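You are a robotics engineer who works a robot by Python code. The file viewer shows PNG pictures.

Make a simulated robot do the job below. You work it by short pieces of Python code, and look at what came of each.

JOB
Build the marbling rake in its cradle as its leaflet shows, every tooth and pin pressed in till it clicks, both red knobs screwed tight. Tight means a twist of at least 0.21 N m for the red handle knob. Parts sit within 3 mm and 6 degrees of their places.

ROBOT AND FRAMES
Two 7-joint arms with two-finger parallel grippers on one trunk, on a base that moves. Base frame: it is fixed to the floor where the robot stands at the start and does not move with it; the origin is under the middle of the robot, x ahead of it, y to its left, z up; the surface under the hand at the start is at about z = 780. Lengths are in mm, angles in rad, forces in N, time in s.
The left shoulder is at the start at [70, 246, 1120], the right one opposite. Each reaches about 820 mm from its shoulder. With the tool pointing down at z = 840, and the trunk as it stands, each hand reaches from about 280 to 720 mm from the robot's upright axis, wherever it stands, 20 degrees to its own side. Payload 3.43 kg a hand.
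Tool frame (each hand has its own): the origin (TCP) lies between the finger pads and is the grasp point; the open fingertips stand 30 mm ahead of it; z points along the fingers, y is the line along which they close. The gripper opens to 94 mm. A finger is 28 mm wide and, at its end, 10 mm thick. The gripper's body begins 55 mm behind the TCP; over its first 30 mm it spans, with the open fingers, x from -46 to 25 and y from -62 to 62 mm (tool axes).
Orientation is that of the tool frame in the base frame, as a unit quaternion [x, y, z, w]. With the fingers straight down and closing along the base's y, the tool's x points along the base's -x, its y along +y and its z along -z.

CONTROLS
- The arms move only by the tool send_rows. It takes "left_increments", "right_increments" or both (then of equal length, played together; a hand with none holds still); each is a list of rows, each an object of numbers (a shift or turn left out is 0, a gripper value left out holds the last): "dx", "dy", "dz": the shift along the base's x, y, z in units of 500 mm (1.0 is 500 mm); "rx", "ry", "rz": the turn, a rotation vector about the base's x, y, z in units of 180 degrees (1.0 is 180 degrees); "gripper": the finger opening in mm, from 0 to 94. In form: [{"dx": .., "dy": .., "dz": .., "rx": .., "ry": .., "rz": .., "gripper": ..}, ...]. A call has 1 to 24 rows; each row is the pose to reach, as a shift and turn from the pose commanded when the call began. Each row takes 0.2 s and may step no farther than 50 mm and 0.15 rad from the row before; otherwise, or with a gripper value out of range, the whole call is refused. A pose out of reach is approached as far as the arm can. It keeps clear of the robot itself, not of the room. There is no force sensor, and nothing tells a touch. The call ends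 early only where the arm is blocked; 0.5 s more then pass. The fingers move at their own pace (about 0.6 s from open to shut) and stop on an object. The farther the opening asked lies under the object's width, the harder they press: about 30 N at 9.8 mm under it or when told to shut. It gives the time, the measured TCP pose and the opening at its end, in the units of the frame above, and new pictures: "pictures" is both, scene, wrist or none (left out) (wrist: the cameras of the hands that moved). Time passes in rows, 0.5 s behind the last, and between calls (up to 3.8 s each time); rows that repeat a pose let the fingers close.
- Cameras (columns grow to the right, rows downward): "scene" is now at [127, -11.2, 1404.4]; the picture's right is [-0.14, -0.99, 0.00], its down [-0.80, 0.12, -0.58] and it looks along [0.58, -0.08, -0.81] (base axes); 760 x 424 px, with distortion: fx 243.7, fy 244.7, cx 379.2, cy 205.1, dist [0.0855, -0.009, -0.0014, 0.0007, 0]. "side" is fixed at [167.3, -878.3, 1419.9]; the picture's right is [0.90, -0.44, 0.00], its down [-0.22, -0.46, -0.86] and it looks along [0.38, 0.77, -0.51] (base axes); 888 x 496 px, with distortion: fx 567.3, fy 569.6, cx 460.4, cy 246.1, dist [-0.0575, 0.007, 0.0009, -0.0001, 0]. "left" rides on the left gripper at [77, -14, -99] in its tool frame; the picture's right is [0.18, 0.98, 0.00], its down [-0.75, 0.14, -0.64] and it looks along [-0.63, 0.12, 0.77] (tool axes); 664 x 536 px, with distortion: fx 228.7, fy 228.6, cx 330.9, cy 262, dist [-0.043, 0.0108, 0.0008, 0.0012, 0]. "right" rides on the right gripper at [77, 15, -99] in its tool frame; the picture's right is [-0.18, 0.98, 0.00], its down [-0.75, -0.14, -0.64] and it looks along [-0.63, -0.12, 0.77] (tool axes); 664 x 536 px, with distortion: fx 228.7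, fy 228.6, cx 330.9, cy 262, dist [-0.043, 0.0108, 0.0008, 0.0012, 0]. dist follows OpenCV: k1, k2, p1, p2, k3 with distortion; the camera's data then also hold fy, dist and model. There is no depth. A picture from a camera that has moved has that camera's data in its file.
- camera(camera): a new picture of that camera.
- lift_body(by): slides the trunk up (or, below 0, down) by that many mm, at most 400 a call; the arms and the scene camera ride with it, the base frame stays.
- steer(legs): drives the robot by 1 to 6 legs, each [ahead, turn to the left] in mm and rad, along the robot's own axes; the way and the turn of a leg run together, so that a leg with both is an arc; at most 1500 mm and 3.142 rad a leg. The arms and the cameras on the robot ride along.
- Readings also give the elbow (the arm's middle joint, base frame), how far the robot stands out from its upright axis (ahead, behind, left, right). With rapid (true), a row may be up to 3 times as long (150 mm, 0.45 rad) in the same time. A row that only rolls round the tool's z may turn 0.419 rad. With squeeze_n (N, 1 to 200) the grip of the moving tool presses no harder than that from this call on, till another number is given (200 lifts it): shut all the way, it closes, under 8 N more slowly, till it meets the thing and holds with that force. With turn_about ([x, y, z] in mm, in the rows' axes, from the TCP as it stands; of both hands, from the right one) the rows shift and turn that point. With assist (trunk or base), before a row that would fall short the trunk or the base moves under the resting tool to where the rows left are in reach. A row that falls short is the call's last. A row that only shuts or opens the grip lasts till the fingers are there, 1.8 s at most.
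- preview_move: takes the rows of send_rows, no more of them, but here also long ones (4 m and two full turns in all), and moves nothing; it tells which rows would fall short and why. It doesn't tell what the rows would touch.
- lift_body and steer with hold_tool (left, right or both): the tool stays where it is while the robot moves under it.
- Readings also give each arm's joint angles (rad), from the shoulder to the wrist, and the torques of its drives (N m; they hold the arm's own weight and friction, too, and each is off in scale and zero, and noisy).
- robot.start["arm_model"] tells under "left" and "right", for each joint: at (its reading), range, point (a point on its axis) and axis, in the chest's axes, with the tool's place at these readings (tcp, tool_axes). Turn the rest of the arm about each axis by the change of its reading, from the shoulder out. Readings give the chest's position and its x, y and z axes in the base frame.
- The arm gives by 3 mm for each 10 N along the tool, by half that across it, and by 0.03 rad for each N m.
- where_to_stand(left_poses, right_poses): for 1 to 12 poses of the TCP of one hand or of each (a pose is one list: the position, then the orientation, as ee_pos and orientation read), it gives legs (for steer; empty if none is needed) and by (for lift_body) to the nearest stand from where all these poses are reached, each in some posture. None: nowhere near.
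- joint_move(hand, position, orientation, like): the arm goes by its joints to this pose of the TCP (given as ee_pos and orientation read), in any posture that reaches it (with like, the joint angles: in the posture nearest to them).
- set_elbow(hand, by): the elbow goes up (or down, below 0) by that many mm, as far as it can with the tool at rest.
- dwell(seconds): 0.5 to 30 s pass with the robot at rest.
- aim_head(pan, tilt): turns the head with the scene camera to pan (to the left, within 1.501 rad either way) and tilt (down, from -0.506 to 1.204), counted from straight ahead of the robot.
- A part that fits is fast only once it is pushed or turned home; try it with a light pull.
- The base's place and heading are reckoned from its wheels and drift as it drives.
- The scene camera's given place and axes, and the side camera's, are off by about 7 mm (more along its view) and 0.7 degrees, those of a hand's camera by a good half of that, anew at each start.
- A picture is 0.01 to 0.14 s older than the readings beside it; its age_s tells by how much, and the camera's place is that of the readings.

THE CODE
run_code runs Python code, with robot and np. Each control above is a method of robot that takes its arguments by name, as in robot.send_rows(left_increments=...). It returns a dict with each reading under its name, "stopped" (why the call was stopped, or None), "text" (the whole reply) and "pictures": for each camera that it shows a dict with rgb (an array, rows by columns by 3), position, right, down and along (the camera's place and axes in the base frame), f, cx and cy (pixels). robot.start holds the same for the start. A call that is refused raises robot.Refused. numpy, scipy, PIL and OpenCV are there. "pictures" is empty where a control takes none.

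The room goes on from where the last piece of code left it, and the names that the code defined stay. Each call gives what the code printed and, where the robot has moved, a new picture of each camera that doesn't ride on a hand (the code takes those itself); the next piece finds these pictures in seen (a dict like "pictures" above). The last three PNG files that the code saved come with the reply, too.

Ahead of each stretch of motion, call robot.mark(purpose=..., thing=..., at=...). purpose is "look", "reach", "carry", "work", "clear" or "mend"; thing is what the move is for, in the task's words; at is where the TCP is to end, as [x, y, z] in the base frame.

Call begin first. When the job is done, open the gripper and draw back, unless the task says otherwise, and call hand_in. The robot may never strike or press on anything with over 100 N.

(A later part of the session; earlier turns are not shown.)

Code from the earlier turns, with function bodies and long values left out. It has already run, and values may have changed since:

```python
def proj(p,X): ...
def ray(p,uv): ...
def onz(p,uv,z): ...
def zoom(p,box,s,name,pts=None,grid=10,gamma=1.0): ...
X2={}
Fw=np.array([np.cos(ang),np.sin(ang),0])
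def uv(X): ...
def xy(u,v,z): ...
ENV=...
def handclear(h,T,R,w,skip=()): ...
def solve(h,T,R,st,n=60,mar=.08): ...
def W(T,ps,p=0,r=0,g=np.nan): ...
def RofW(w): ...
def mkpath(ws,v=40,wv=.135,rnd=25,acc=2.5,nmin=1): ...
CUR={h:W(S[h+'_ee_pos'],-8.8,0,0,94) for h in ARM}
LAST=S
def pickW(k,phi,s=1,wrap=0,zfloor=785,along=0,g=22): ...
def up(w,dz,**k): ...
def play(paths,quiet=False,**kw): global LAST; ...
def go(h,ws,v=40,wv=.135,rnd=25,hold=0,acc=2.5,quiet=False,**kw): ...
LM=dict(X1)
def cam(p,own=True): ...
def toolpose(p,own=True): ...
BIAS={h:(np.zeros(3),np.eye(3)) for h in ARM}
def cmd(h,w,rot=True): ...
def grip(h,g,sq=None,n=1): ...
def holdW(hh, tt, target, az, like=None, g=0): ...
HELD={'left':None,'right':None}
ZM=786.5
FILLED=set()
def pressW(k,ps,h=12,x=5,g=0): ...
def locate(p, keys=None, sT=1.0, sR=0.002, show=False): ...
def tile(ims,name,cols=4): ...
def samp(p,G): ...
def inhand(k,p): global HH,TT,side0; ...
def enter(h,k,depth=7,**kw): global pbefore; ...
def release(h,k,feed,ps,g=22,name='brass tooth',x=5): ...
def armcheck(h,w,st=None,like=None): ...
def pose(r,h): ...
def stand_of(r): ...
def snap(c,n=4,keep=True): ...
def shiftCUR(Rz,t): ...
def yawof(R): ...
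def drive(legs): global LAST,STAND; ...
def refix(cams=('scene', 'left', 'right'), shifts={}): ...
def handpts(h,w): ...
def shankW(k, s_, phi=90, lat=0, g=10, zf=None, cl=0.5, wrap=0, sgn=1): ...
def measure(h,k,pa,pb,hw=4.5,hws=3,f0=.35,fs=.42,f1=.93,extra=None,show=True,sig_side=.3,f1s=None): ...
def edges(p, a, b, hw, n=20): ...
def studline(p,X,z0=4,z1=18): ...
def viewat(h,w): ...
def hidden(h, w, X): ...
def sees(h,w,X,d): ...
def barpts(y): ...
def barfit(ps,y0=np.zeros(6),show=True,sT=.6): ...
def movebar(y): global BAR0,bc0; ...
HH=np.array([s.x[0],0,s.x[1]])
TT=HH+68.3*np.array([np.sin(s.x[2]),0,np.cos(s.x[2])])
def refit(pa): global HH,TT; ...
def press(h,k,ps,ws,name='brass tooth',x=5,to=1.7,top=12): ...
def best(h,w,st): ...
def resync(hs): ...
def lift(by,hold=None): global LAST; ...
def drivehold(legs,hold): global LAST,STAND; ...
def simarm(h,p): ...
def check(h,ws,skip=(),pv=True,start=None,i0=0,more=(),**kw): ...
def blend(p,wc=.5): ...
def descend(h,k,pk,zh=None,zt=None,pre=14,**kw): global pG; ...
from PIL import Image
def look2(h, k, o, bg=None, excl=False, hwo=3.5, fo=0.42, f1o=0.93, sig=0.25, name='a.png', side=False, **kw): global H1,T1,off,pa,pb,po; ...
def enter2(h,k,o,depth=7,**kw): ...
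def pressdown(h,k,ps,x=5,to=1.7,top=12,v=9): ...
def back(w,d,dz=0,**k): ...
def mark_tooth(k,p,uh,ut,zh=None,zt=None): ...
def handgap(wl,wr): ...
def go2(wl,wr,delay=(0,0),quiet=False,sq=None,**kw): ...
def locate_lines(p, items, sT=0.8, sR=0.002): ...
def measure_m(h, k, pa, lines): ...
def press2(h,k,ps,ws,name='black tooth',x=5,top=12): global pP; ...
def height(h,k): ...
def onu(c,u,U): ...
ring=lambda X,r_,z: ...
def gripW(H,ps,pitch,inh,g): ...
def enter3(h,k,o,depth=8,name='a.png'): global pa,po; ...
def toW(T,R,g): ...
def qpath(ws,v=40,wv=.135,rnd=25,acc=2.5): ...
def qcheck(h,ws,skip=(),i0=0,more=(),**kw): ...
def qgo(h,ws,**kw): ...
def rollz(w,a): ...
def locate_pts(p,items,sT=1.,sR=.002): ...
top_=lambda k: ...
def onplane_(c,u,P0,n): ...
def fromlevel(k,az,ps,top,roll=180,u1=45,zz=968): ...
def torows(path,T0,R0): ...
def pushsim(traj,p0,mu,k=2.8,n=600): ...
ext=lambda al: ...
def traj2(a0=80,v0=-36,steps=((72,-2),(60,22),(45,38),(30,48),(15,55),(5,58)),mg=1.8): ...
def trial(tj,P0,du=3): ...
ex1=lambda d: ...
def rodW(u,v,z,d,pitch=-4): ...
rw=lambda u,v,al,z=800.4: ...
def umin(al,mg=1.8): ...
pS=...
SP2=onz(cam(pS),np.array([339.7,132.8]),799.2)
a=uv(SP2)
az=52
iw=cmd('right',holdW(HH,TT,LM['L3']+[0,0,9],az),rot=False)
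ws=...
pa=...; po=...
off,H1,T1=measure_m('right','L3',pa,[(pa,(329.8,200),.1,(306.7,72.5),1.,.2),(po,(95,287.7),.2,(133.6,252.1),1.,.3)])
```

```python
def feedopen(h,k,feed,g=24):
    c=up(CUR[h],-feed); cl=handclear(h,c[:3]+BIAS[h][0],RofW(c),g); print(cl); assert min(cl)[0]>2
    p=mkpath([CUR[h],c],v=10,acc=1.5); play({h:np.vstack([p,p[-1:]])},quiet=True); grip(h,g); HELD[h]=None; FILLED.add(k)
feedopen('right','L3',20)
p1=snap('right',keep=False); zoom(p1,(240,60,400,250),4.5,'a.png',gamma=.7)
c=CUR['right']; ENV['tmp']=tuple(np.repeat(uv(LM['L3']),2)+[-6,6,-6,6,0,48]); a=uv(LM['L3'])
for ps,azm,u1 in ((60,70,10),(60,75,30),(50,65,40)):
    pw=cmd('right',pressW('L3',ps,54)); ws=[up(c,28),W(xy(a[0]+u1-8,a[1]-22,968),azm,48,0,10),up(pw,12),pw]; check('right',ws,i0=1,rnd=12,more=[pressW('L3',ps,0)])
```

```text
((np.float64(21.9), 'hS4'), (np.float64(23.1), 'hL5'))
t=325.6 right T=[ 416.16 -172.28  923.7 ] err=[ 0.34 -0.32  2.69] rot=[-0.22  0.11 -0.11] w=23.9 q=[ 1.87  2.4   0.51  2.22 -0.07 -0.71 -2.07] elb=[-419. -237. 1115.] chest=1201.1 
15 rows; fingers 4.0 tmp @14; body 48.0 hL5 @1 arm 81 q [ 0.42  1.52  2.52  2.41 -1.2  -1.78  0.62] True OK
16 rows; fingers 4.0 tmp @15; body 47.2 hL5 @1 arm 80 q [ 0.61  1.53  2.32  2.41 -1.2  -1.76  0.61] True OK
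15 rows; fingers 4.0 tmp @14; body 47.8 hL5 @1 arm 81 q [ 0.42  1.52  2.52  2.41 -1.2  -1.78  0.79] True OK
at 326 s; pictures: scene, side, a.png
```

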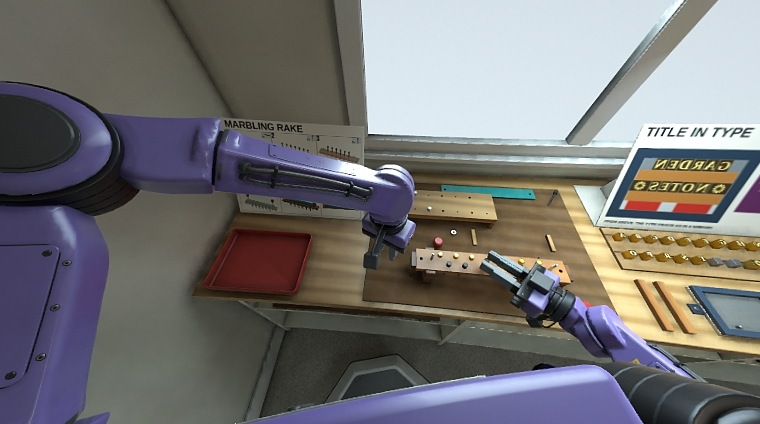

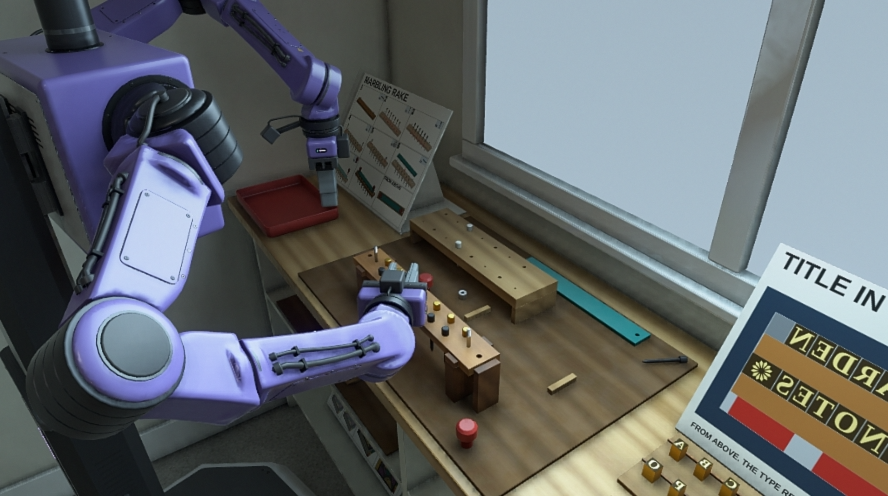

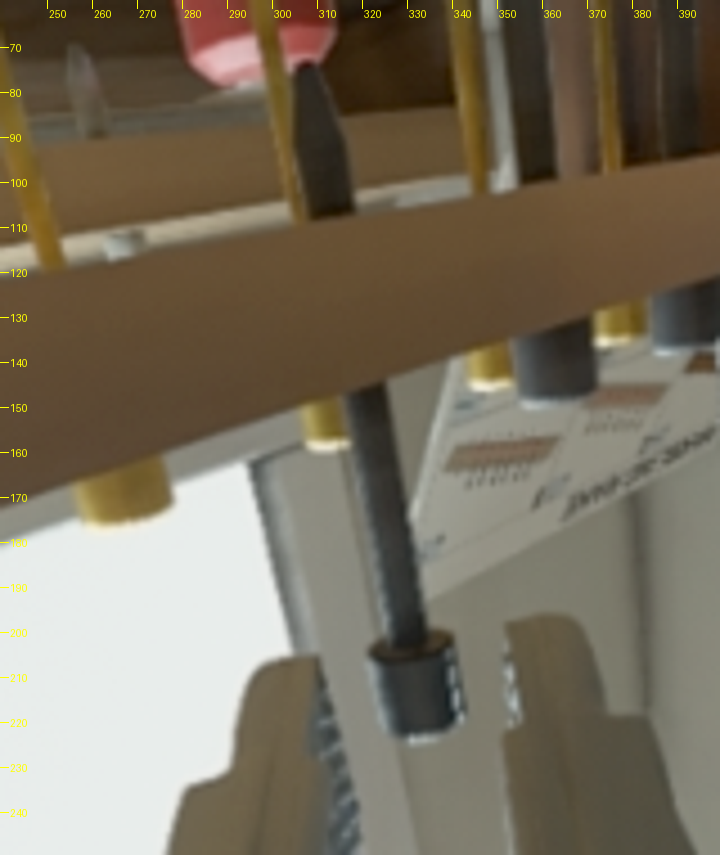

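```python
pW1=blend(p1); dW=ray(cam(pW1),np.array([257.,69.5]))[0]; o=cam(pW1)['position']; t=((LM['W1']-o)[:2]@dW[:2])/(dW[:2]@dW[:2]); print('W1 tip',uv(o+t*dW))
pw=cmd('right',pressW('L3',60,55)); ws=[up(c,28),W(xy(a[0]+12,a[1]-22,968),72,48,0,10),up(pw,12),pw]
ok=check('right',ws,i0=1,rnd=12,more=[pressW('L3',60,0)]); del ENV['tmp']
if ok:
    p=press2('right','L3',60,ws)
    sd=snap('side',keep=False); u=proj(cam(sd),[X2['K4h'],X2['K4t'],LM['K4h'],LM['K4t']])
    tile([zoom(p,(260,130,420,280),4,None),zoom(sd,(630,340,710,385),12,None,pts=u)],'a.png')
    for zc in (1200,1130,1080):
        st=stand_of(LAST); st=(np.r_[st[0][:2],zc],st[1])
        for s_ in (1,-1):
            print(zc,s_,[(phi,armcheck('right',pickW('K4',phi,s=s_,zfloor=ZM,g=20,along=3),st)) for phi in(104,108,112,116)])
    for s_ in (1,-1):
        for phi in (100,104,108,112): pk=pickW('K4',phi,s=s_,zfloor=ZM,g=20,along=3); print(s_,phi,pk[3:5],handclear('right',pk[:3],RofW(pk),20),RofW(pk).T@(X2['K4h']-pk[:3]))
```

```text
W1 tip [179.8  137.27 799.77]
16 rows; fingers 5.0 tmp @15; body 46.9 hL5 @1 arm 80 q [ 0.42  1.52  2.53  2.41 -1.2  -1.78  0.62] True OK
bias [0.25 0.31 3.43] [ 0.03 -0.12  0.05] true-reading [ 0.78 -0.47  1.12]
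cmd tip -1.73  seen tip 12.86  reading 12.2 n=['L4', 'F7', 'F8', 'B7'] tq [-0.72, 5.6, -1.78, -0.25, 0.24, 0.31, 0.14]
1200 1 [(104, 'no ik'), (108, 'no ik'), (112, 'no ik'), (116, 'no ik')]
1200 -1 [(104, 'no ik'), (108, 'no ik'), (112, 'no ik'), (116, 'no ik')]
1130 1 [(104, 'no ik'), (108, 'no ik'), (112, 'no ik'), (116, 'arm env 62..67 q4 0.39')]
1130 -1 [(104, 'no ik'), (108, 'no ik'), (112, 'no ik'), (116, 'arm env 65..67 q4 0.38')]
1080 1 [(104, 'no ik'), (108, 'no ik'), (112, 'arm env 56..57 q4 0.20'), (116, 'arm env 31..67 q4 0.59')]
1080 -1 [(104, 'no ik'), (108, 'no ik'), (112, 'arm env 56..56 q4 0.19'), (116, 'arm env 40..67 q4 0.59')]
1 100 [-34.5  10. ] ((np.float64(14.3), 'sill'), (np.float64(-6.3), 'sill')) [ 2.59  0.   26.2 ]
1 104 [-34.5  14. ] ((np.float64(16.4), 'sill'), (np.float64(-6.0), 'sill')) [ 5.85 -0.   26.13]
1 108 [-34.5  18. ] ((np.float64(18.4), 'sill'), (np.float64(-8.4), 'sill')) [ 9.16  0.   25.55]
1 112 [-34.5  22. ] ((np.float64(21.1), 'sill'), (np.float64(-4.8), 'sill')) [10.96 -0.   25.05]
-1 100 [145.5 -10. ] ((np.float64(14.3), 'sill'), (np.float64(-12.5), 'frame')) [-2.59 -0.   26.2 ]
-1 104 [145.5 -14. ] ((np.float64(16.4), 'sill'), (np.float64(-6.7), 'frame')) [-5.85  0.   26.13]
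-1 108 [145.5 -18. ] ((np.float64(18.4), 'sill'), (np.float64(-1.9), 'sill')) [-9.16 -0.   25.55]
-1 112 [145.5 -22. ] ((np.float64(21.1), 'sill'), (np.float64(-0.1), 'sill')) [-10.96   0.    25.05]
at 331 s; pictures: scene, side, a.png
```

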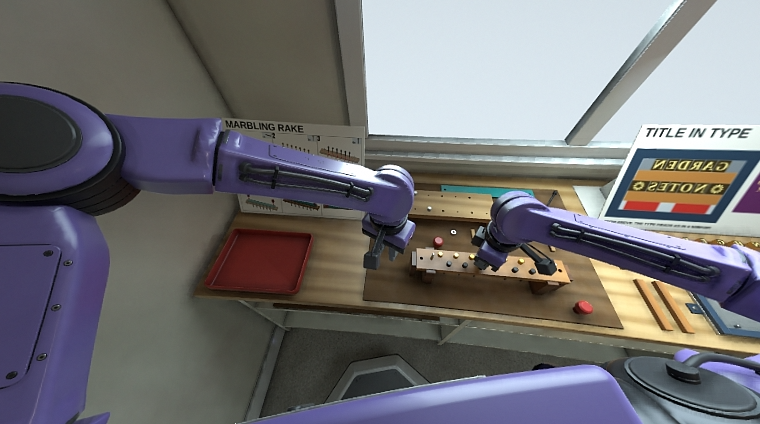

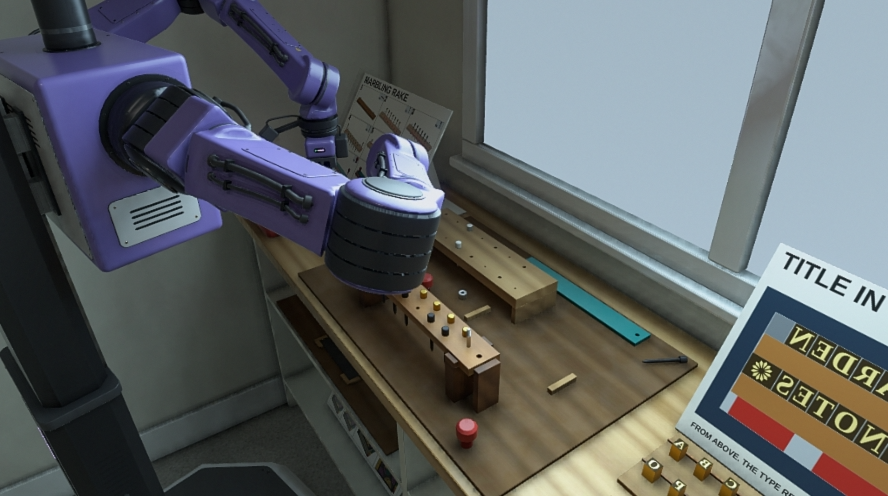

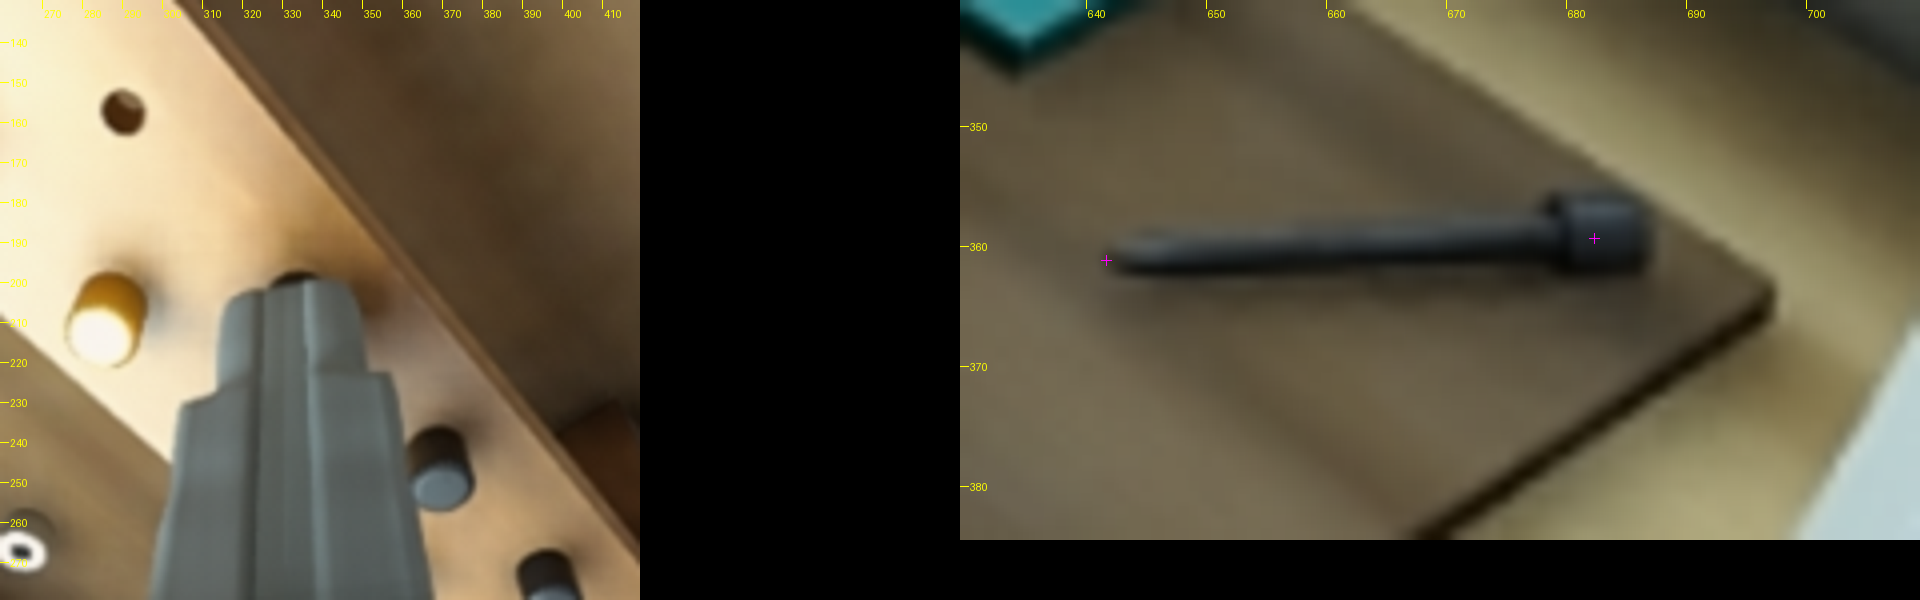

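```python
import inspect
ps_=snap('scene',keep=False); pS=snap('side',keep=False)
Image.fromarray(ps_['rgb']).resize((1520,848),Image.BICUBIC).save('a.png')
Image.fromarray(pS['rgb']).resize((1776,992),Image.BICUBIC).save('b.png')
pl=snap('left',keep=False); pr=snap('right',keep=False)
tile([Image.fromarray(pl['rgb']).resize((996,804)),Image.fromarray(pr['rgb']).resize((996,804))],'c.png')
for k,v in ENV.items(): print(k,np.round(v,0))
print({k:uv(v).round(1) for k,v in LM.items()})
print(CUR, BIAS)
```

```text
table [ -113.   408. -1500.   800.   700.   780.]
mat [ -95.  345. -320.  315.  770.  786.]
bar [ -26.   30. -188.  180.  855.  871.]
stud1 [ -2.   4. 136. 142. 871. 903.]
stud2 [   0.    6. -150. -144.  871.  903.]
cr1 [-36.  40. 124. 152. 785. 867.]
cr2 [ -36.   40. -160. -132.  785.  867.]
ce1 [-19.  23. 180. 192. 785. 867.]
ce2 [ -19.   23. -200. -188.  785.  867.]
rack [161. 263. -68. 294. 823. 843.]
W1 [175. 188. 129. 142. 842. 855.]
W2 [234. 247. 173. 186. 842. 855.]
wall [  408   600 -1500   800     0  2500]
sill [  359   408 -1000   480   878   895]
frame [  381   408 -1000   450   894  2000]
lwall [-2000   600   790   900     0  2500]
tray [-100  115  450  770  780  812]
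KA [ 70. 102.  91. 123. 785. 824.]
KB [ -80  -50 -244 -214  785  823]
st1 [ 97. 150. -12.  -4. 785. 796.]
st2 [  95  149 -230 -221  785  796]
type [  40  170 -800 -355  780  815]
press [-100   30 -800 -360  780  800]
hS2 [  8.  20.  70.  82. 871. 883.]
hS3 [  8.  20.  30.  42. 871. 884.]
hS7 [   9.   21. -130. -118.  871.  884.]
hS6 [  8.  20. -90. -78. 871. 884.]
hS5 [  8.  20. -50. -38. 871. 884.]
hS4 [  8.  20. -10.   2. 871. 884.]
hS1 [  7.  19. 110. 122. 871. 884.]
hL5 [-16.  -4. -71. -59. 871. 884.]
leg1 [162 262 -68 -58 785 824]
leg2 [160. 260. 284. 294. 785. 824.]
hL1 [-17.  -5.  90. 102. 871. 884.]
hL6 [ -15.   -3. -111.  -99.  871.  884.]
teal [ 290.  337. -230.   83.  785.  795.]
hL2 [-16.  -4.  50.  62. 871. 884.]
SP1 [126. 142.  45.  61. 785. 800.]
SP2 [277. 293. 108. 124. 785. 800.]
hL3 [-16.  -4.  10.  22. 871. 884.]
{'S1': array([ 13.1, 116. , 871.4]), 'S2': array([ 13.3,  75.9, 871.4]), 'S3': array([ 13.6,  35.8, 871.4]), 'S4': array([ 13.9,  -4.3, 871.4]), 'S5': array([ 14.2, -44.3, 871.4]), 'S6': array([ 14.5, -84.4, 871.4]), 'S7': array([  14.7, -124.3,  871.4]), 'L1': array([-10.8,  95.7, 871.4]), 'L2': array([-10.4,  55.6, 871.4]), 'L3': array([-10.2,  15.6, 871.4]), 'L4': array([-10. , -24.5, 871.4]), 'L5': array([ -9.7, -64.6, 871.4]), 'L6': array([  -9.4, -104.6,  871.4]), 'E1': array([  0.7, 165.1, 871.3]), 'E2': array([   3.4, -173.4,  871.4]), 'F1': array([180.2, 267.8, 843.3]), 'F2': array([180.6, 223.6, 843.3]), 'F3': array([180.8, 179.5, 843.2]), 'F5': array([181.3,  91.4, 843.2]), 'F6': array([181.8,  47.4, 843.2]), 'F7': array([182.1,   3.3, 843.2]), 'F8': array([182.5, -40.6, 843.2]), 'B1': array([240.1, 268.2, 843.2]), 'B2': array([240.7, 224.2, 843.2]), 'B4': array([241.5, 136.1, 843.3]), 'B5': array([241.7,  92. , 843.2]), 'B6': array([242.3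,  47.7, 843.2]), 'B7': array([242.4,   3.8, 843.2]), 'T1': array([313. ,  67.6, 793.9]), 'T2': array([ 315.2, -217.3,  795.3]), 'K2h': array([ 123.5, -109.9,  794.5]), 'K2t': array([156.2, -51.1, 789.8]), 'K3h': array([145.3, -89.8, 793.9]), 'K3t': array([ 203.3, -124.4,  789.5]), 'G5h': array([ 121.7, -147. ,  794.3]), 'G5t': array([  88.2, -204.7,  786.9]), 'G6h': array([ 237.3, -127.9,  794.8]), 'G6t': array([ 191.6, -174.6,  787.3]), 'G7h': array([ 328.2, -213.4,  803.1]), 'G7t': array([ 374.7, -254.8,  779.6]), 'K4h': array([ 328. , -303.5,  792.7]), 'K4t': array([ 272.2, -265.2,  789.6]), 'matFR': array([ 347.9, -320.1,  785.9]), 'rackNR': array([162.4, -67.6, 843.2]), 'rackFR': array([262. , -66.3, 843.3]), 'tealNR': array([ 293.3, -230.3,  793.8]), 'tealFL': array([333.4,  82.5, 795.6]), 'G1h': array([-11.9, 307.5, 794.2]), 'K1t': array([ -8.7, 287.8, 790.1]), 'G2h': array([120.8, 365.9, 786.2]), 'G2t': array([124.8, 297.9, 791.7]), 'K5top': array([264. , 162.3, 861.3]), 'W1': array([181.2, 135.5, 854.5]), 'W2': array([240.7, 179.8, 854.6]), 'SP1': array([169.7,  79.4, 799.5]), 'KA': array([ 85.7, 107.4, 823.9]), 'G4t': array([127.9,  28.9, 786.4]), 'matFL': array([342.7, 318.1, 787.1]), 'rackNL': array([159.4, 292.7, 843.2]), 'rackFL': array([260. , 293.6, 843.2]), 'stud1': array([  2.1, 139.7, 902.8]), 'stud1b': array([  1.3, 139.5, 871.7]), 'barNL': array([-27. , 178.5, 871.4]), 'barFL': array([ 29. , 178.7, 871.4]), 'leafNR': array([167.1, 348.7, 777.2]), 'leafFR': array([352.7, 346.8, 784.9]), 'K1h': array([ 43.1, 244.6, 793.8]), 'G1t': array([ 48.6, 277.1, 789. ]), 'G4h': array([ 73.4, -11. , 795.7]), 'KB': array([ -61.1, -232.1,  823.4]), 'stud2': array([   3.1, -146.6,  904. ]), 'stud2b': array([   3.2, -147.8,  872.2]), 'barNR': array([ -24.3, -186.2,  871.4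]), 'barFR': array([  31.6, -185.8,  871.4]), 'matNL': array([-94.4, 313.8, 786.9]), 'st1a': array([148.7,  -8. , 797.8]), 'st1b': array([ 98.1,  -7.7, 795.7]), 'st2a': array([ 151.5, -228.3,  797.4]), 'st2b': array([ 100.7, -227.3,  794.9]), 'G3h': array([278.4, 295.9, 791.8])}
{'left': array([372.34,  82.41, 985.  , -25.  ,   0.  ,   0.  ,  22.  ]), 'right': array([ 430.06, -146.83,  899.67,   60.  ,    0.  ,    0.  ,    0.  ])} {'left': (array([-0.73, -0.89,  0.74]), array([[ 1., -0.,  0.],
       [ 0.,  1.,  0.],
       [-0., -0.,  1.]])), 'right': (array([0.25, 0.31, 3.43]), array([[ 1., -0., -0.],
       [ 0.,  1., -0.],
       [ 0.,  0.,  1.]]))}
at 331 s; pictures: a.png, b.png, c.png
```

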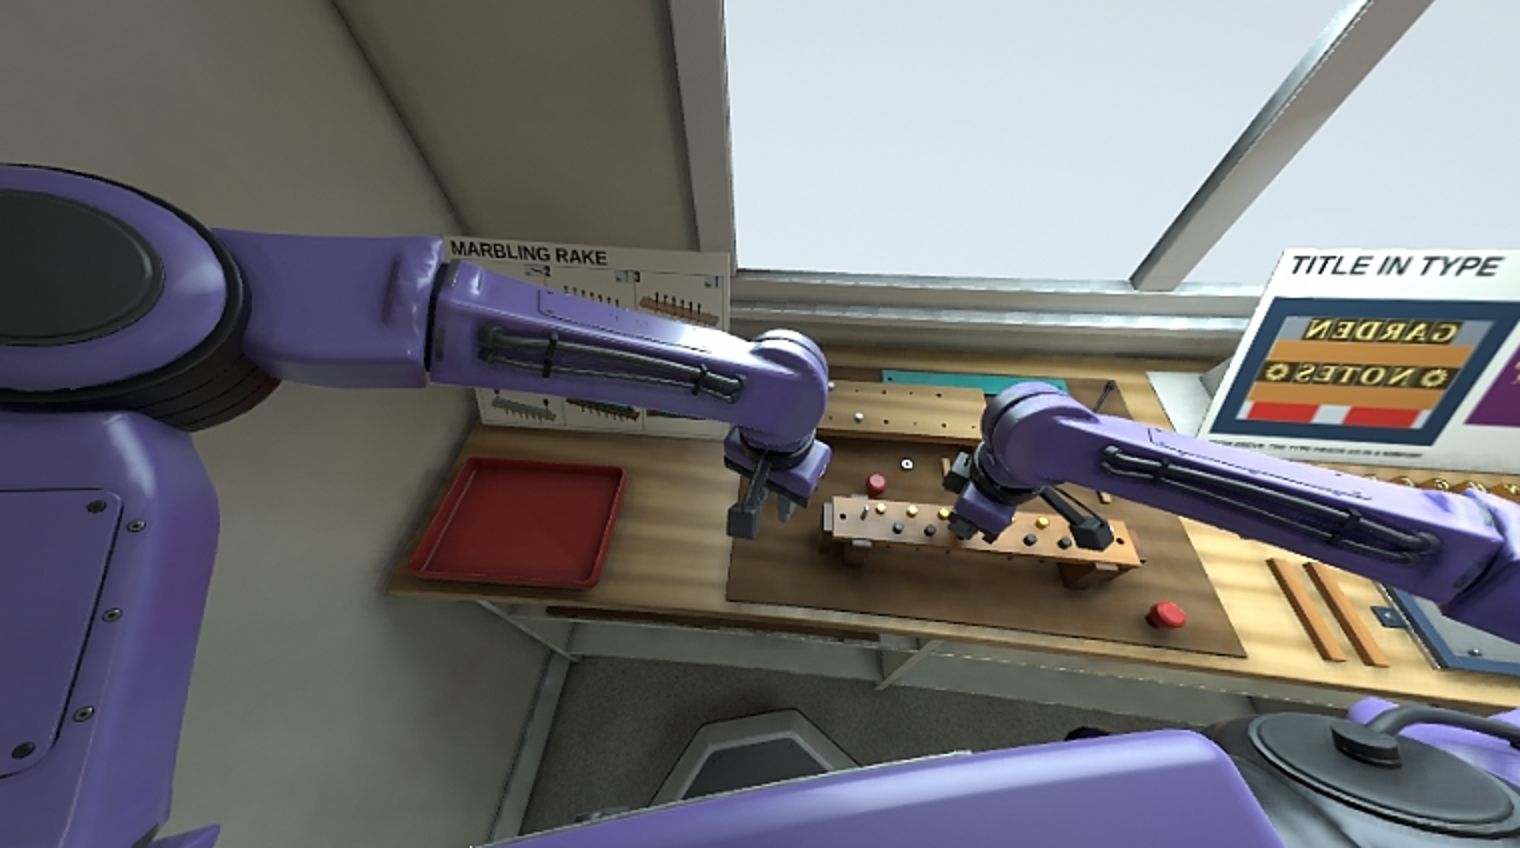

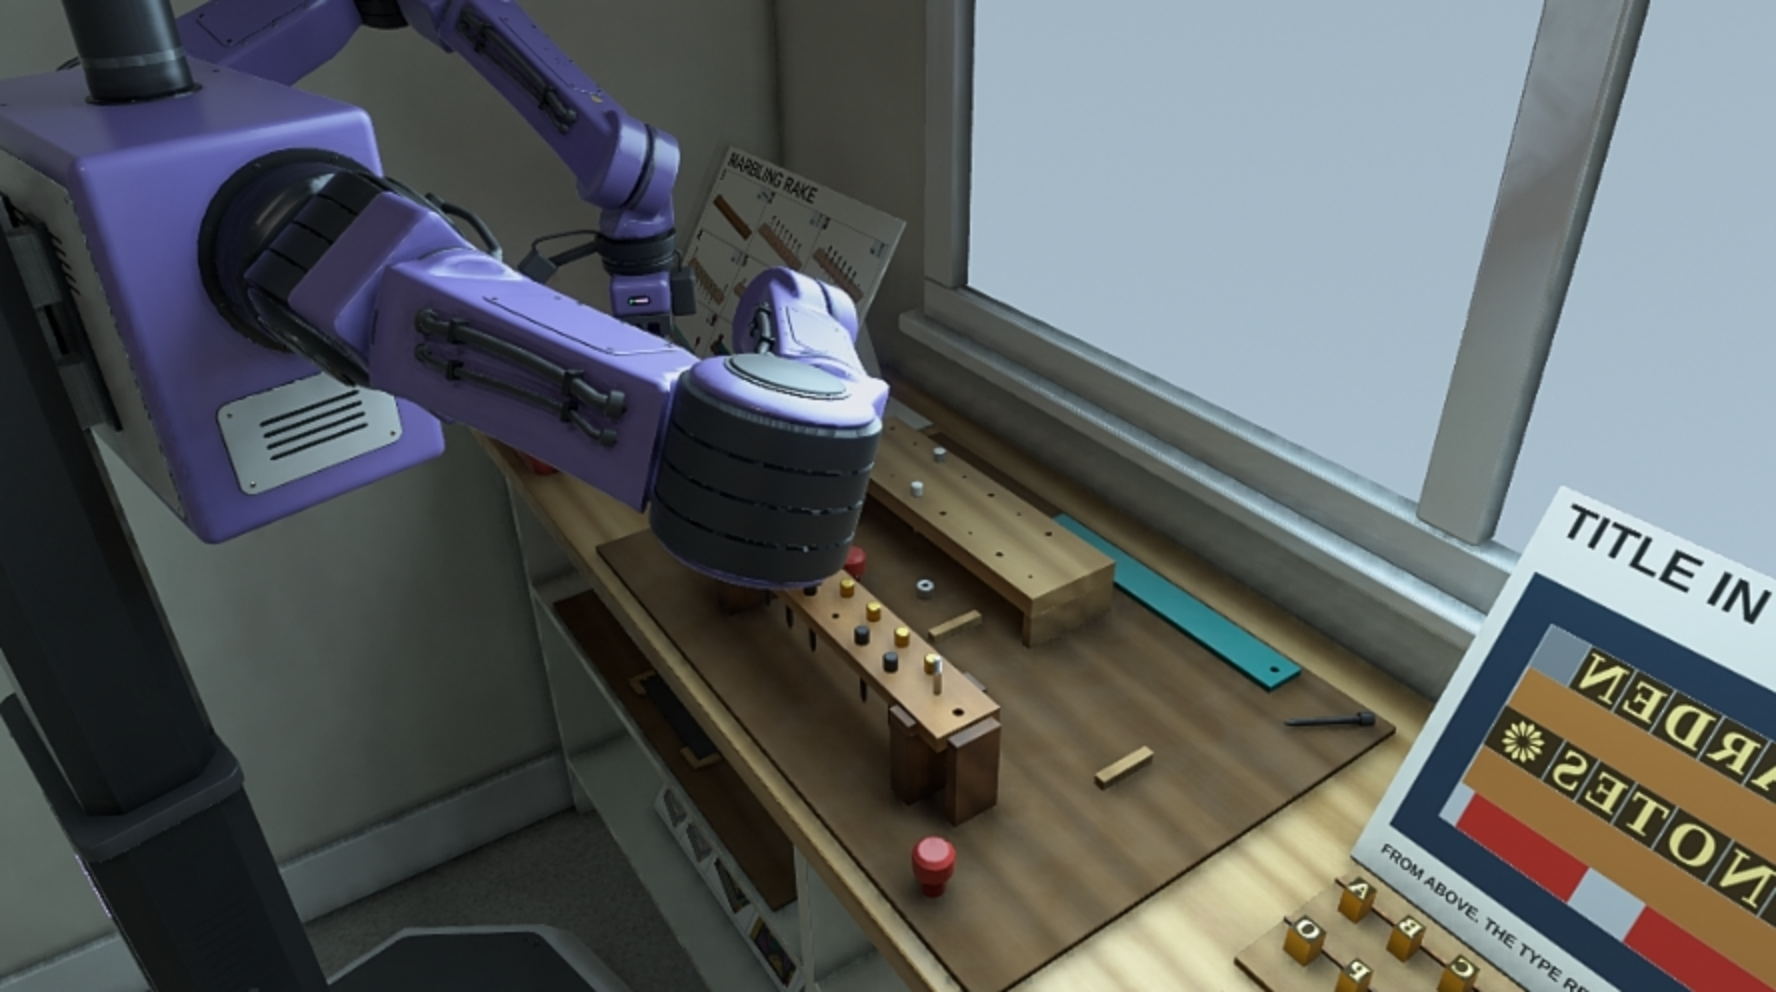

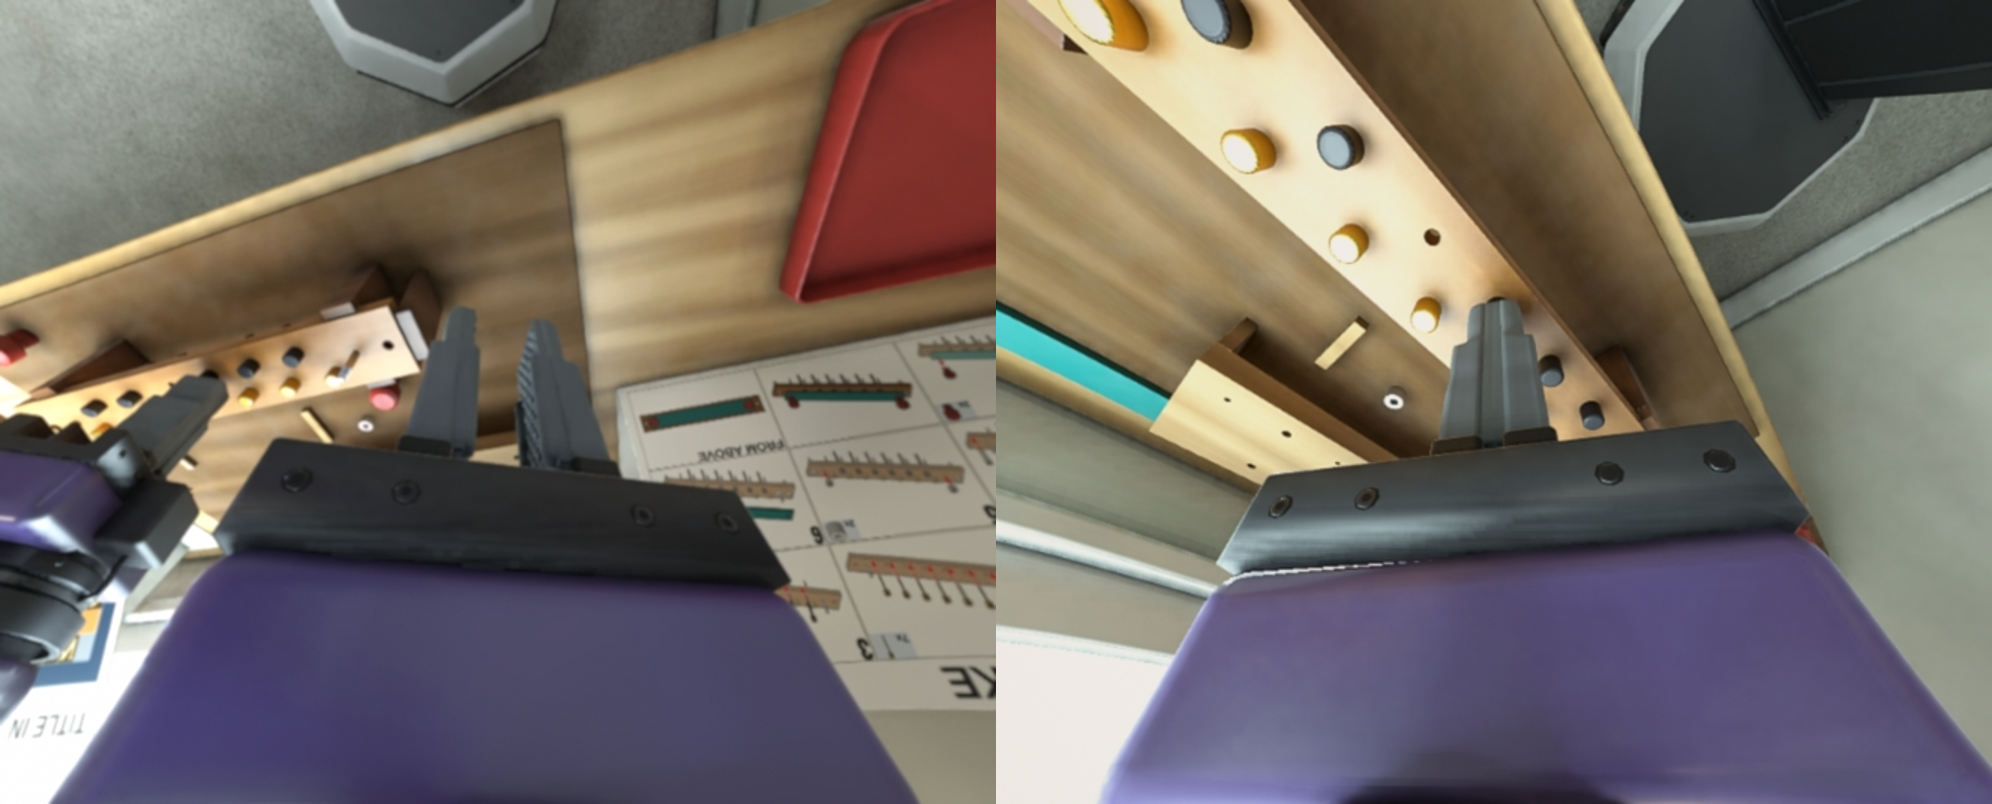

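```python
st0=stand_of(LAST); print(uv(st0[0]),np.degrees(yawof(st0[1]))-8.8)
def stz(z): s=stand_of(LAST); p=s[0].copy(); p[2]=z; return (p,s[1])
for s_ in (16,22,28):
  for phi in (95,100,105,110,115):
    w=shankW('K4',s_,phi,g=22); cl=handclear('right',w[:3],RofW(w),22)
    row=[]
    for z in (1200,1160,1120,1080):
        q,d=solve('right',w[:3],RofW(w),stz(z),30,mar=.05); row.append((len(q),round(float(d.max()),0) if len(q) else None, round(float(np.abs(q[:,3]).mean()),2) if len(q) else None))
    print(s_,phi,cl,row)
```

```text
[-414.72  231.24 1202.5 ] 13.60055910489955
16 95 ((np.float64(23.5), 'sill'), (np.float64(-3.8), 'sill')) [(0, None, None), (0, None, None), (0, None, None), (0, None, None)]
16 100 ((np.float64(29.5), 'sill'), (np.float64(2.0), 'sill')) [(0, None, None), (0, None, None), (0, None, None), (0, None, None)]
16 105 ((np.float64(33.1), 'teal'), (np.float64(8.7), 'sill')) [(0, None, None), (0, None, None), (0, None, None), (11, 58.0, 0.39)]
16 110 ((np.float64(32.3), 'teal'), (np.float64(15.5), 'sill')) [(0, None, None), (8, 73.0, 0.43), (14, 73.0, 0.61), (12, 73.0, 0.7)]
16 115 ((np.float64(31.5), 'teal'), (np.float64(22.4), 'sill')) [(12, 88.0, 0.5), (11, 88.0, 0.69), (16, 88.0, 0.81), (18, 88.0, 0.88)]
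22 95 ((np.float64(28.4), 'sill'), (np.float64(1.1), 'sill')) [(0, None, None), (0, None, None), (0, None, None), (0, None, None)]
22 100 ((np.float64(30.7), 'teal'), (np.float64(7.0), 'sill')) [(0, None, None), (0, None, None), (0, None, None), (0, None, None)]
22 105 ((np.float64(29.9), 'teal'), (np.float64(13.6), 'sill')) [(0, None, None), (0, None, None), (9, 63.0, 0.37), (8, 63.0, 0.53)]
22 110 ((np.float64(29.1), 'teal'), (np.float64(20.5), 'sill')) [(0, None, None), (14, 78.0, 0.55), (13, 78.0, 0.69), (11, 78.0, 0.77)]
22 115 ((np.float64(28.3), 'teal'), (np.float64(27.4), 'sill')) [(15, 93.0, 0.6), (14, 93.0, 0.76), (14, 93.0, 0.87), (14, 93.0, 0.94)]
28 95 ((np.float64(28.4), 'teal'), (np.float64(5.5), 'sill')) [(0, None, None), (0, None, None), (0, None, None), (0, None, None)]
28 100 ((np.float64(27.6), 'teal'), (np.float64(11.9), 'sill')) [(0, None, None), (0, None, None), (0, None, None), (0, None, None)]
28 105 ((np.float64(26.7), 'teal'), (np.float64(18.6), 'sill')) [(0, None, None), (12, 68.0, 0.19), (12, 68.0, 0.52), (11, 68.0, 0.63)]
28 110 ((np.float64(25.9), 'teal'), (np.float64(25.4), 'sill')) [(14, 84.0, 0.43), (13, 83.0, 0.64), (14, 83.0, 0.76), (16, 83.0, 0.84)]
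28 115 ((np.float64(25.1), 'teal'), (np.float64(32.3), 'sill')) [(15, 98.0, 0.68), (20, 98.0, 0.82), (17, 98.0, 0.92), (17, 98.0, 0.98)]
at 331 s; pictures: none, as the robot has not moved
```

```python
def hypo(k,w):
    R=RofW(w); hh,tt=R.T@(X2[k+'h']-w[:3]),R.T@(X2[k+'t']-w[:3]); hh[1]=tt[1]=0; return hh,tt
for sg in (1,-1):
  for s_,phi in ((24,100),(24,105),(24,110)):
    w=shankW('K4',s_,phi,g=22,sgn=sg); cl=handclear('right',w[:3],RofW(w),22)
    row=[]
    for z in (1200,1140,1100,1060):
        q,d=solve('right',w[:3],RofW(w),stz(z),30,mar=.05); row.append((len(q),round(float(np.abs(q[:,3]).mean()),2) if len(q) else None))
    print(sg,s_,phi,w[3:5].round(),[(float(a),b) for a,b in cl],row)
    hh,tt=hypo('K4',w)
    for az in (0,20,35,50,65):
        o=[]
        for dep in (10,18):
            wi=holdW(hh,tt,LM['L4']-[0,0,dep],az); c=handclear('right',wi[:3],RofW(wi),8); o.append([(float(a),b) for a,b in c])
        q,d=solve('right',wi[:3],RofW(wi),stz(1100),30,mar=.05)
        print('    az',az,o,len(q),d.max().round() if len(q) else None)
```

```text
1 24 100 [-34.  10.] [(29.7, 'teal'), (8.6, 'sill')] [(0, None), (0, None), (0, None), (0, None)]
    az 0 [[(15.7, 'hS4'), (7.4, 'table')], [(9.8, 'bar'), (1.5, 'table')]] 0 None
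    az 20 [[(11.0, 'hL5'), (6.3, 'table')], [(8.8, 'bar'), (0.1, 'table')]] 5 78.0
    az 35 [[(6.4, 'hL5'), (1.8, 'table')], [(5.0, 'hL5'), (-5.9, 'table')]] 22 60.0
    az 50 [[(2.4, 'hL5'), (-4.3, 'mat')], [(-0.5, 'hL5'), (-11.8, 'mat')]] 19 31.0
    az 65 [[(1.5, 'hL5'), (-7.4, 'bar')], [(-3.5, 'hL5'), (-13.2, 'mat')]] 17 -4.0
1 24 105 [-34.  15.] [(28.8, 'teal'), (15.3, 'sill')] [(0, None), (11, 0.25), (12, 0.51), (11, 0.6)]
    az 0 [[(15.8, 'hS4'), (-5.7, 'table')], [(8.4, 'bar'), (-11.1, 'table')]] 0 None
    az 20 [[(10.5, 'hL5'), (-6.5, 'table')], [(6.3, 'bar'), (-12.3, 'table')]] 5 65.0
    az 35 [[(5.3, 'hL5'), (-9.4, 'table')], [(4.2, 'bar'), (-17.4, 'table')]] 16 45.0
    az 50 [[(0.3, 'hL5'), (-15.5, 'mat')], [(-0.5, 'hL5'), (-23.3, 'mat')]] 16 22.0
    az 65 [[(-2.1, 'hL5'), (-15.6, 'mat')], [(-3.7, 'bar'), (-23.6, 'mat')]] 18 -21.0
1 24 110 [-34.  20.] [(28.0, 'teal'), (22.1, 'sill')] [(8, 0.26), (13, 0.66), (15, 0.76), (13, 0.82)]
    az 0 [[(14.0, 'bar'), (-18.5, 'table')], [(7.0, 'bar'), (-21.9, 'table')]] 10 64.0
    az 20 [[(10.1, 'hL5'), (-18.8, 'table')], [(4.0, 'bar'), (-22.7, 'table')]] 8 52.0
    az 35 [[(4.8, 'hL5'), (-18.9, 'table')], [(1.3, 'bar'), (-26.9, 'table')]] 11 31.0
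    az 50 [[(-0.2, 'hL5'), (-25.1, 'mat')], [(-2.2, 'bar'), (-29.2, 'mat')]] 15 5.0
    az 65 [[(-2.7, 'hL5'), (-30.0, 'KB')], [(-7.1, 'bar'), (-34.4, 'KB')]] 14 -34.0
-1 24 100 [146. -10.] [(29.7, 'teal'), (9.9, 'frame')] [(0, None), (0, None), (0, None), (0, None)]
    az 0 [[(15.7, 'hS4'), (60.4, 'mat')], [(9.8, 'bar'), (52.5, 'mat')]] 0 None
    az 20 [[(11.0, 'hL5'), (41.4, 'bar')], [(8.8, 'bar'), (41.4, 'bar')]] 16 78.0
    az 35 [[(6.4, 'hL5'), (20.3, 'bar')], [(5.0, 'hL5'), (20.3, 'bar')]] 18 60.0
    az 50 [[(2.4, 'hL5'), (-0.6, 'bar')], [(-0.5, 'hL5'), (-3.3, 'bar')]] 14 31.0
    az 65 [[(1.5, 'hL5'), (-7.9, 'bar')], [(-3.5, 'hL5'), (-9.2, 'cr2')]] 16 -4.0
-1 24 105 [146. -15.] [(28.8, 'teal'), (20.7, 'sill')] [(0, None), (15, 0.27), (17, 0.51), (19, 0.6)]
    az 0 [[(15.8, 'hS4'), (51.5, 'mat')], [(8.4, 'bar'), (43.9, 'mat')]] 0 None
    az 20 [[(10.5, 'hL5'), (39.4, 'bar')], [(6.3, 'bar'), (39.4, 'bar')]] 12 65.0
    az 35 [[(5.3, 'hL5'), (18.5, 'bar')], [(4.2, 'bar'), (18.5, 'bar')]] 20 45.0
    az 50 [[(0.3, 'hL5'), (-4.7, 'bar')], [(-0.5, 'hL5'), (-3.3, 'bar')]] 16 22.0
    az 65 [[(-2.1, 'hL5'), (-14.5, 'KB')], [(-3.7, 'bar'), (-21.2, 'KB')]] 14 -21.0
-1 24 110 [146. -20.] [(28.0, 'teal'), (27.1, 'sill')] [(12, 0.25), (11, 0.66), (16, 0.76), (16, 0.82)]
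    az 0 [[(14.0, 'bar'), (42.2, 'mat')], [(7.0, 'bar'), (34.4, 'mat')]] 13 64.0
    az 20 [[(10.1, 'hL5'), (36.8, 'bar')], [(4.0, 'bar'), (29.3, 'mat')]] 7 52.0
    az 35 [[(4.8, 'hL5'), (16.3, 'bar')], [(1.3, 'bar'), (17.4, 'bar')]] 18 31.0
    az 50 [[(-0.2, 'hL5'), (-4.6, 'bar')], [(-2.2, 'bar'), (-3.3, 'bar')]] 18 5.0
    az 65 [[(-2.7, 'hL5'), (-30.0, 'KB')], [(-7.1, 'bar'), (-34.4, 'KB')]] 17 -34.0
at 331 s; pictures: none, as the robot has not moved
```

```python
ENV['card']=(170,408,-800,-378,780,1010)
wp=shankW('K4',24,105,g=22,sgn=-1); print(wp,uv(wp[:3]))
wh=back(wp,42); wh100=up(wh,100); print(uv(wh[:3]))
w1=up(CUR['right'],45)
ws=[w1,cmd('right',wh100)]
check('right',ws,i0=2)
print(armcheck('right',wh,stz(1100)),armcheck('right',wp,stz(1100)),armcheck('right',wh100))
print(sees('right',wh,X2['K4h'],Fw), sees('right',wh,X2['K4t'],Fw))
print(handclear('right',wh[:3],RofW(wh),22))
print(LAST['left_elbow'] if 'left_elbow' in LAST else [k for k in LAST])
```

```text
[ 782.96 -401.01  819.6   145.5   -15.      0.     22.  ] [ 301.83 -285.55  819.6 ]
[ 292.87 -279.39  860.17]
15 rows; fingers 31.4 hS4 @2; body 29.8 frame @14 arm 73 q [ 1.04  0.98  2.44  0.74 -1.68 -1.67 -2.17] True OK
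arm env 73..74 q4 0.74 arm env 49..65 q4 0.51 arm env 73..74 q4 0.74
(array([328., 161.]), np.float64(23.7), np.float64(0.73)) (array([342., 245.]), np.float64(5.8), np.float64(1.27))
((np.float64(41.7), 'sill'), (np.float64(29.7), 'frame'))
[221.9, 343.5, 1322.4]
at 331 s; pictures: scene, side
```

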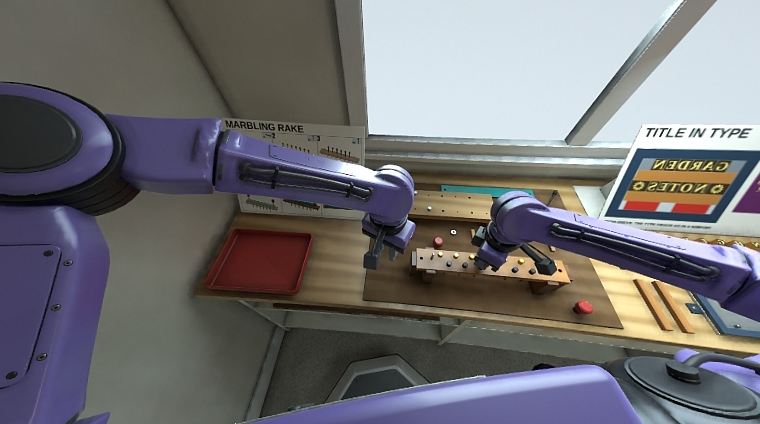

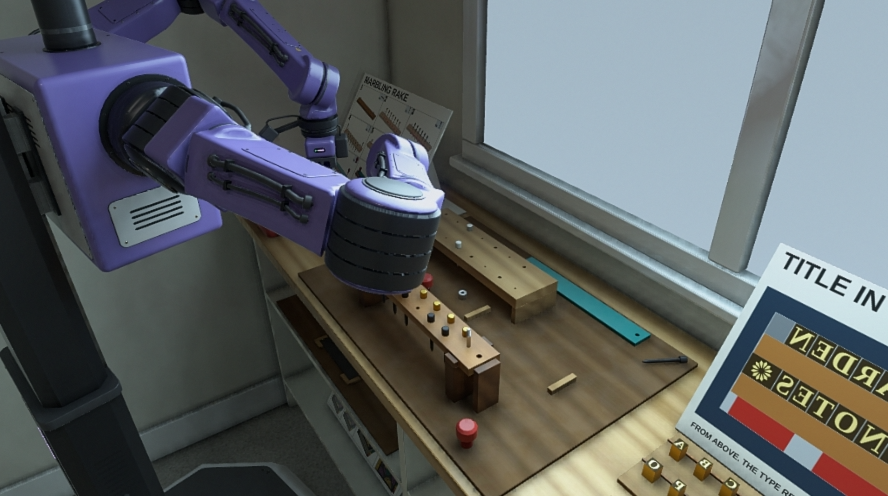

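```python
robot.mark(purpose='reach',thing='last black tooth',at=wp[:3].tolist())
go('right',ws,rnd=25)
lift(-100,hold='left')
pH=blend(snap('right',keep=False)); 
pH2=locate(snap('right',keep=False)); print(pH2.get('n'),pH2['obs'].keys())
u=proj(cam(pH),[X2['K4h'],X2['K4t']]); print(u)
Image.fromarray(pH['rgb']).resize((1328,1072),Image.BICUBIC).crop((0,0,1328,900)).save('a.png')
zoom(pH,(290,130,390,270),7,'b.png',pts=u,gamma=.7)
print(LAST['chest position'])
```

```text
t=335.0 right T=[ 774.24 -396.06  959.6 ] err=[1.33 0.55 2.86] rot=[-0.01  0.25 -0.18] w=22.2 q=[ 1.16  1.06  2.14  0.78 -1.5  -1.61 -2.15] elb=[ -80. -190. 1154.] chest=1202.7 
None chest 1202.7 -> 1100.8
t=337.1 left T=[371.77  82.19 985.7 ] err=[-0.57 -0.22  0.7 ] rot=[-0.26 -0.2  -0.01] w=21.8 q=[ 2.2   0.12  1.23  1.77 -0.55 -1.48  1.2 ] elb=[-166.  549. 1266.] chest=1100.8 
t=337.1 right T=[ 773.66 -397.36  858.4 ] err=[ 0.74 -0.76  1.66] rot=[ 0.06 -0.   -0.27] w=22.2 q=[ 1.18  1.06  2.1   0.78 -1.49 -1.6  -2.14] elb=[ -80. -192. 1054.] chest=1100.8 
None dict_keys(['T1', 'T2'])
[[327.28 162.29]
 [341.77 245.65]]
[0.5, -0.5, 1100.8]
at 337 s; pictures: scene, side, a.png, b.png
```

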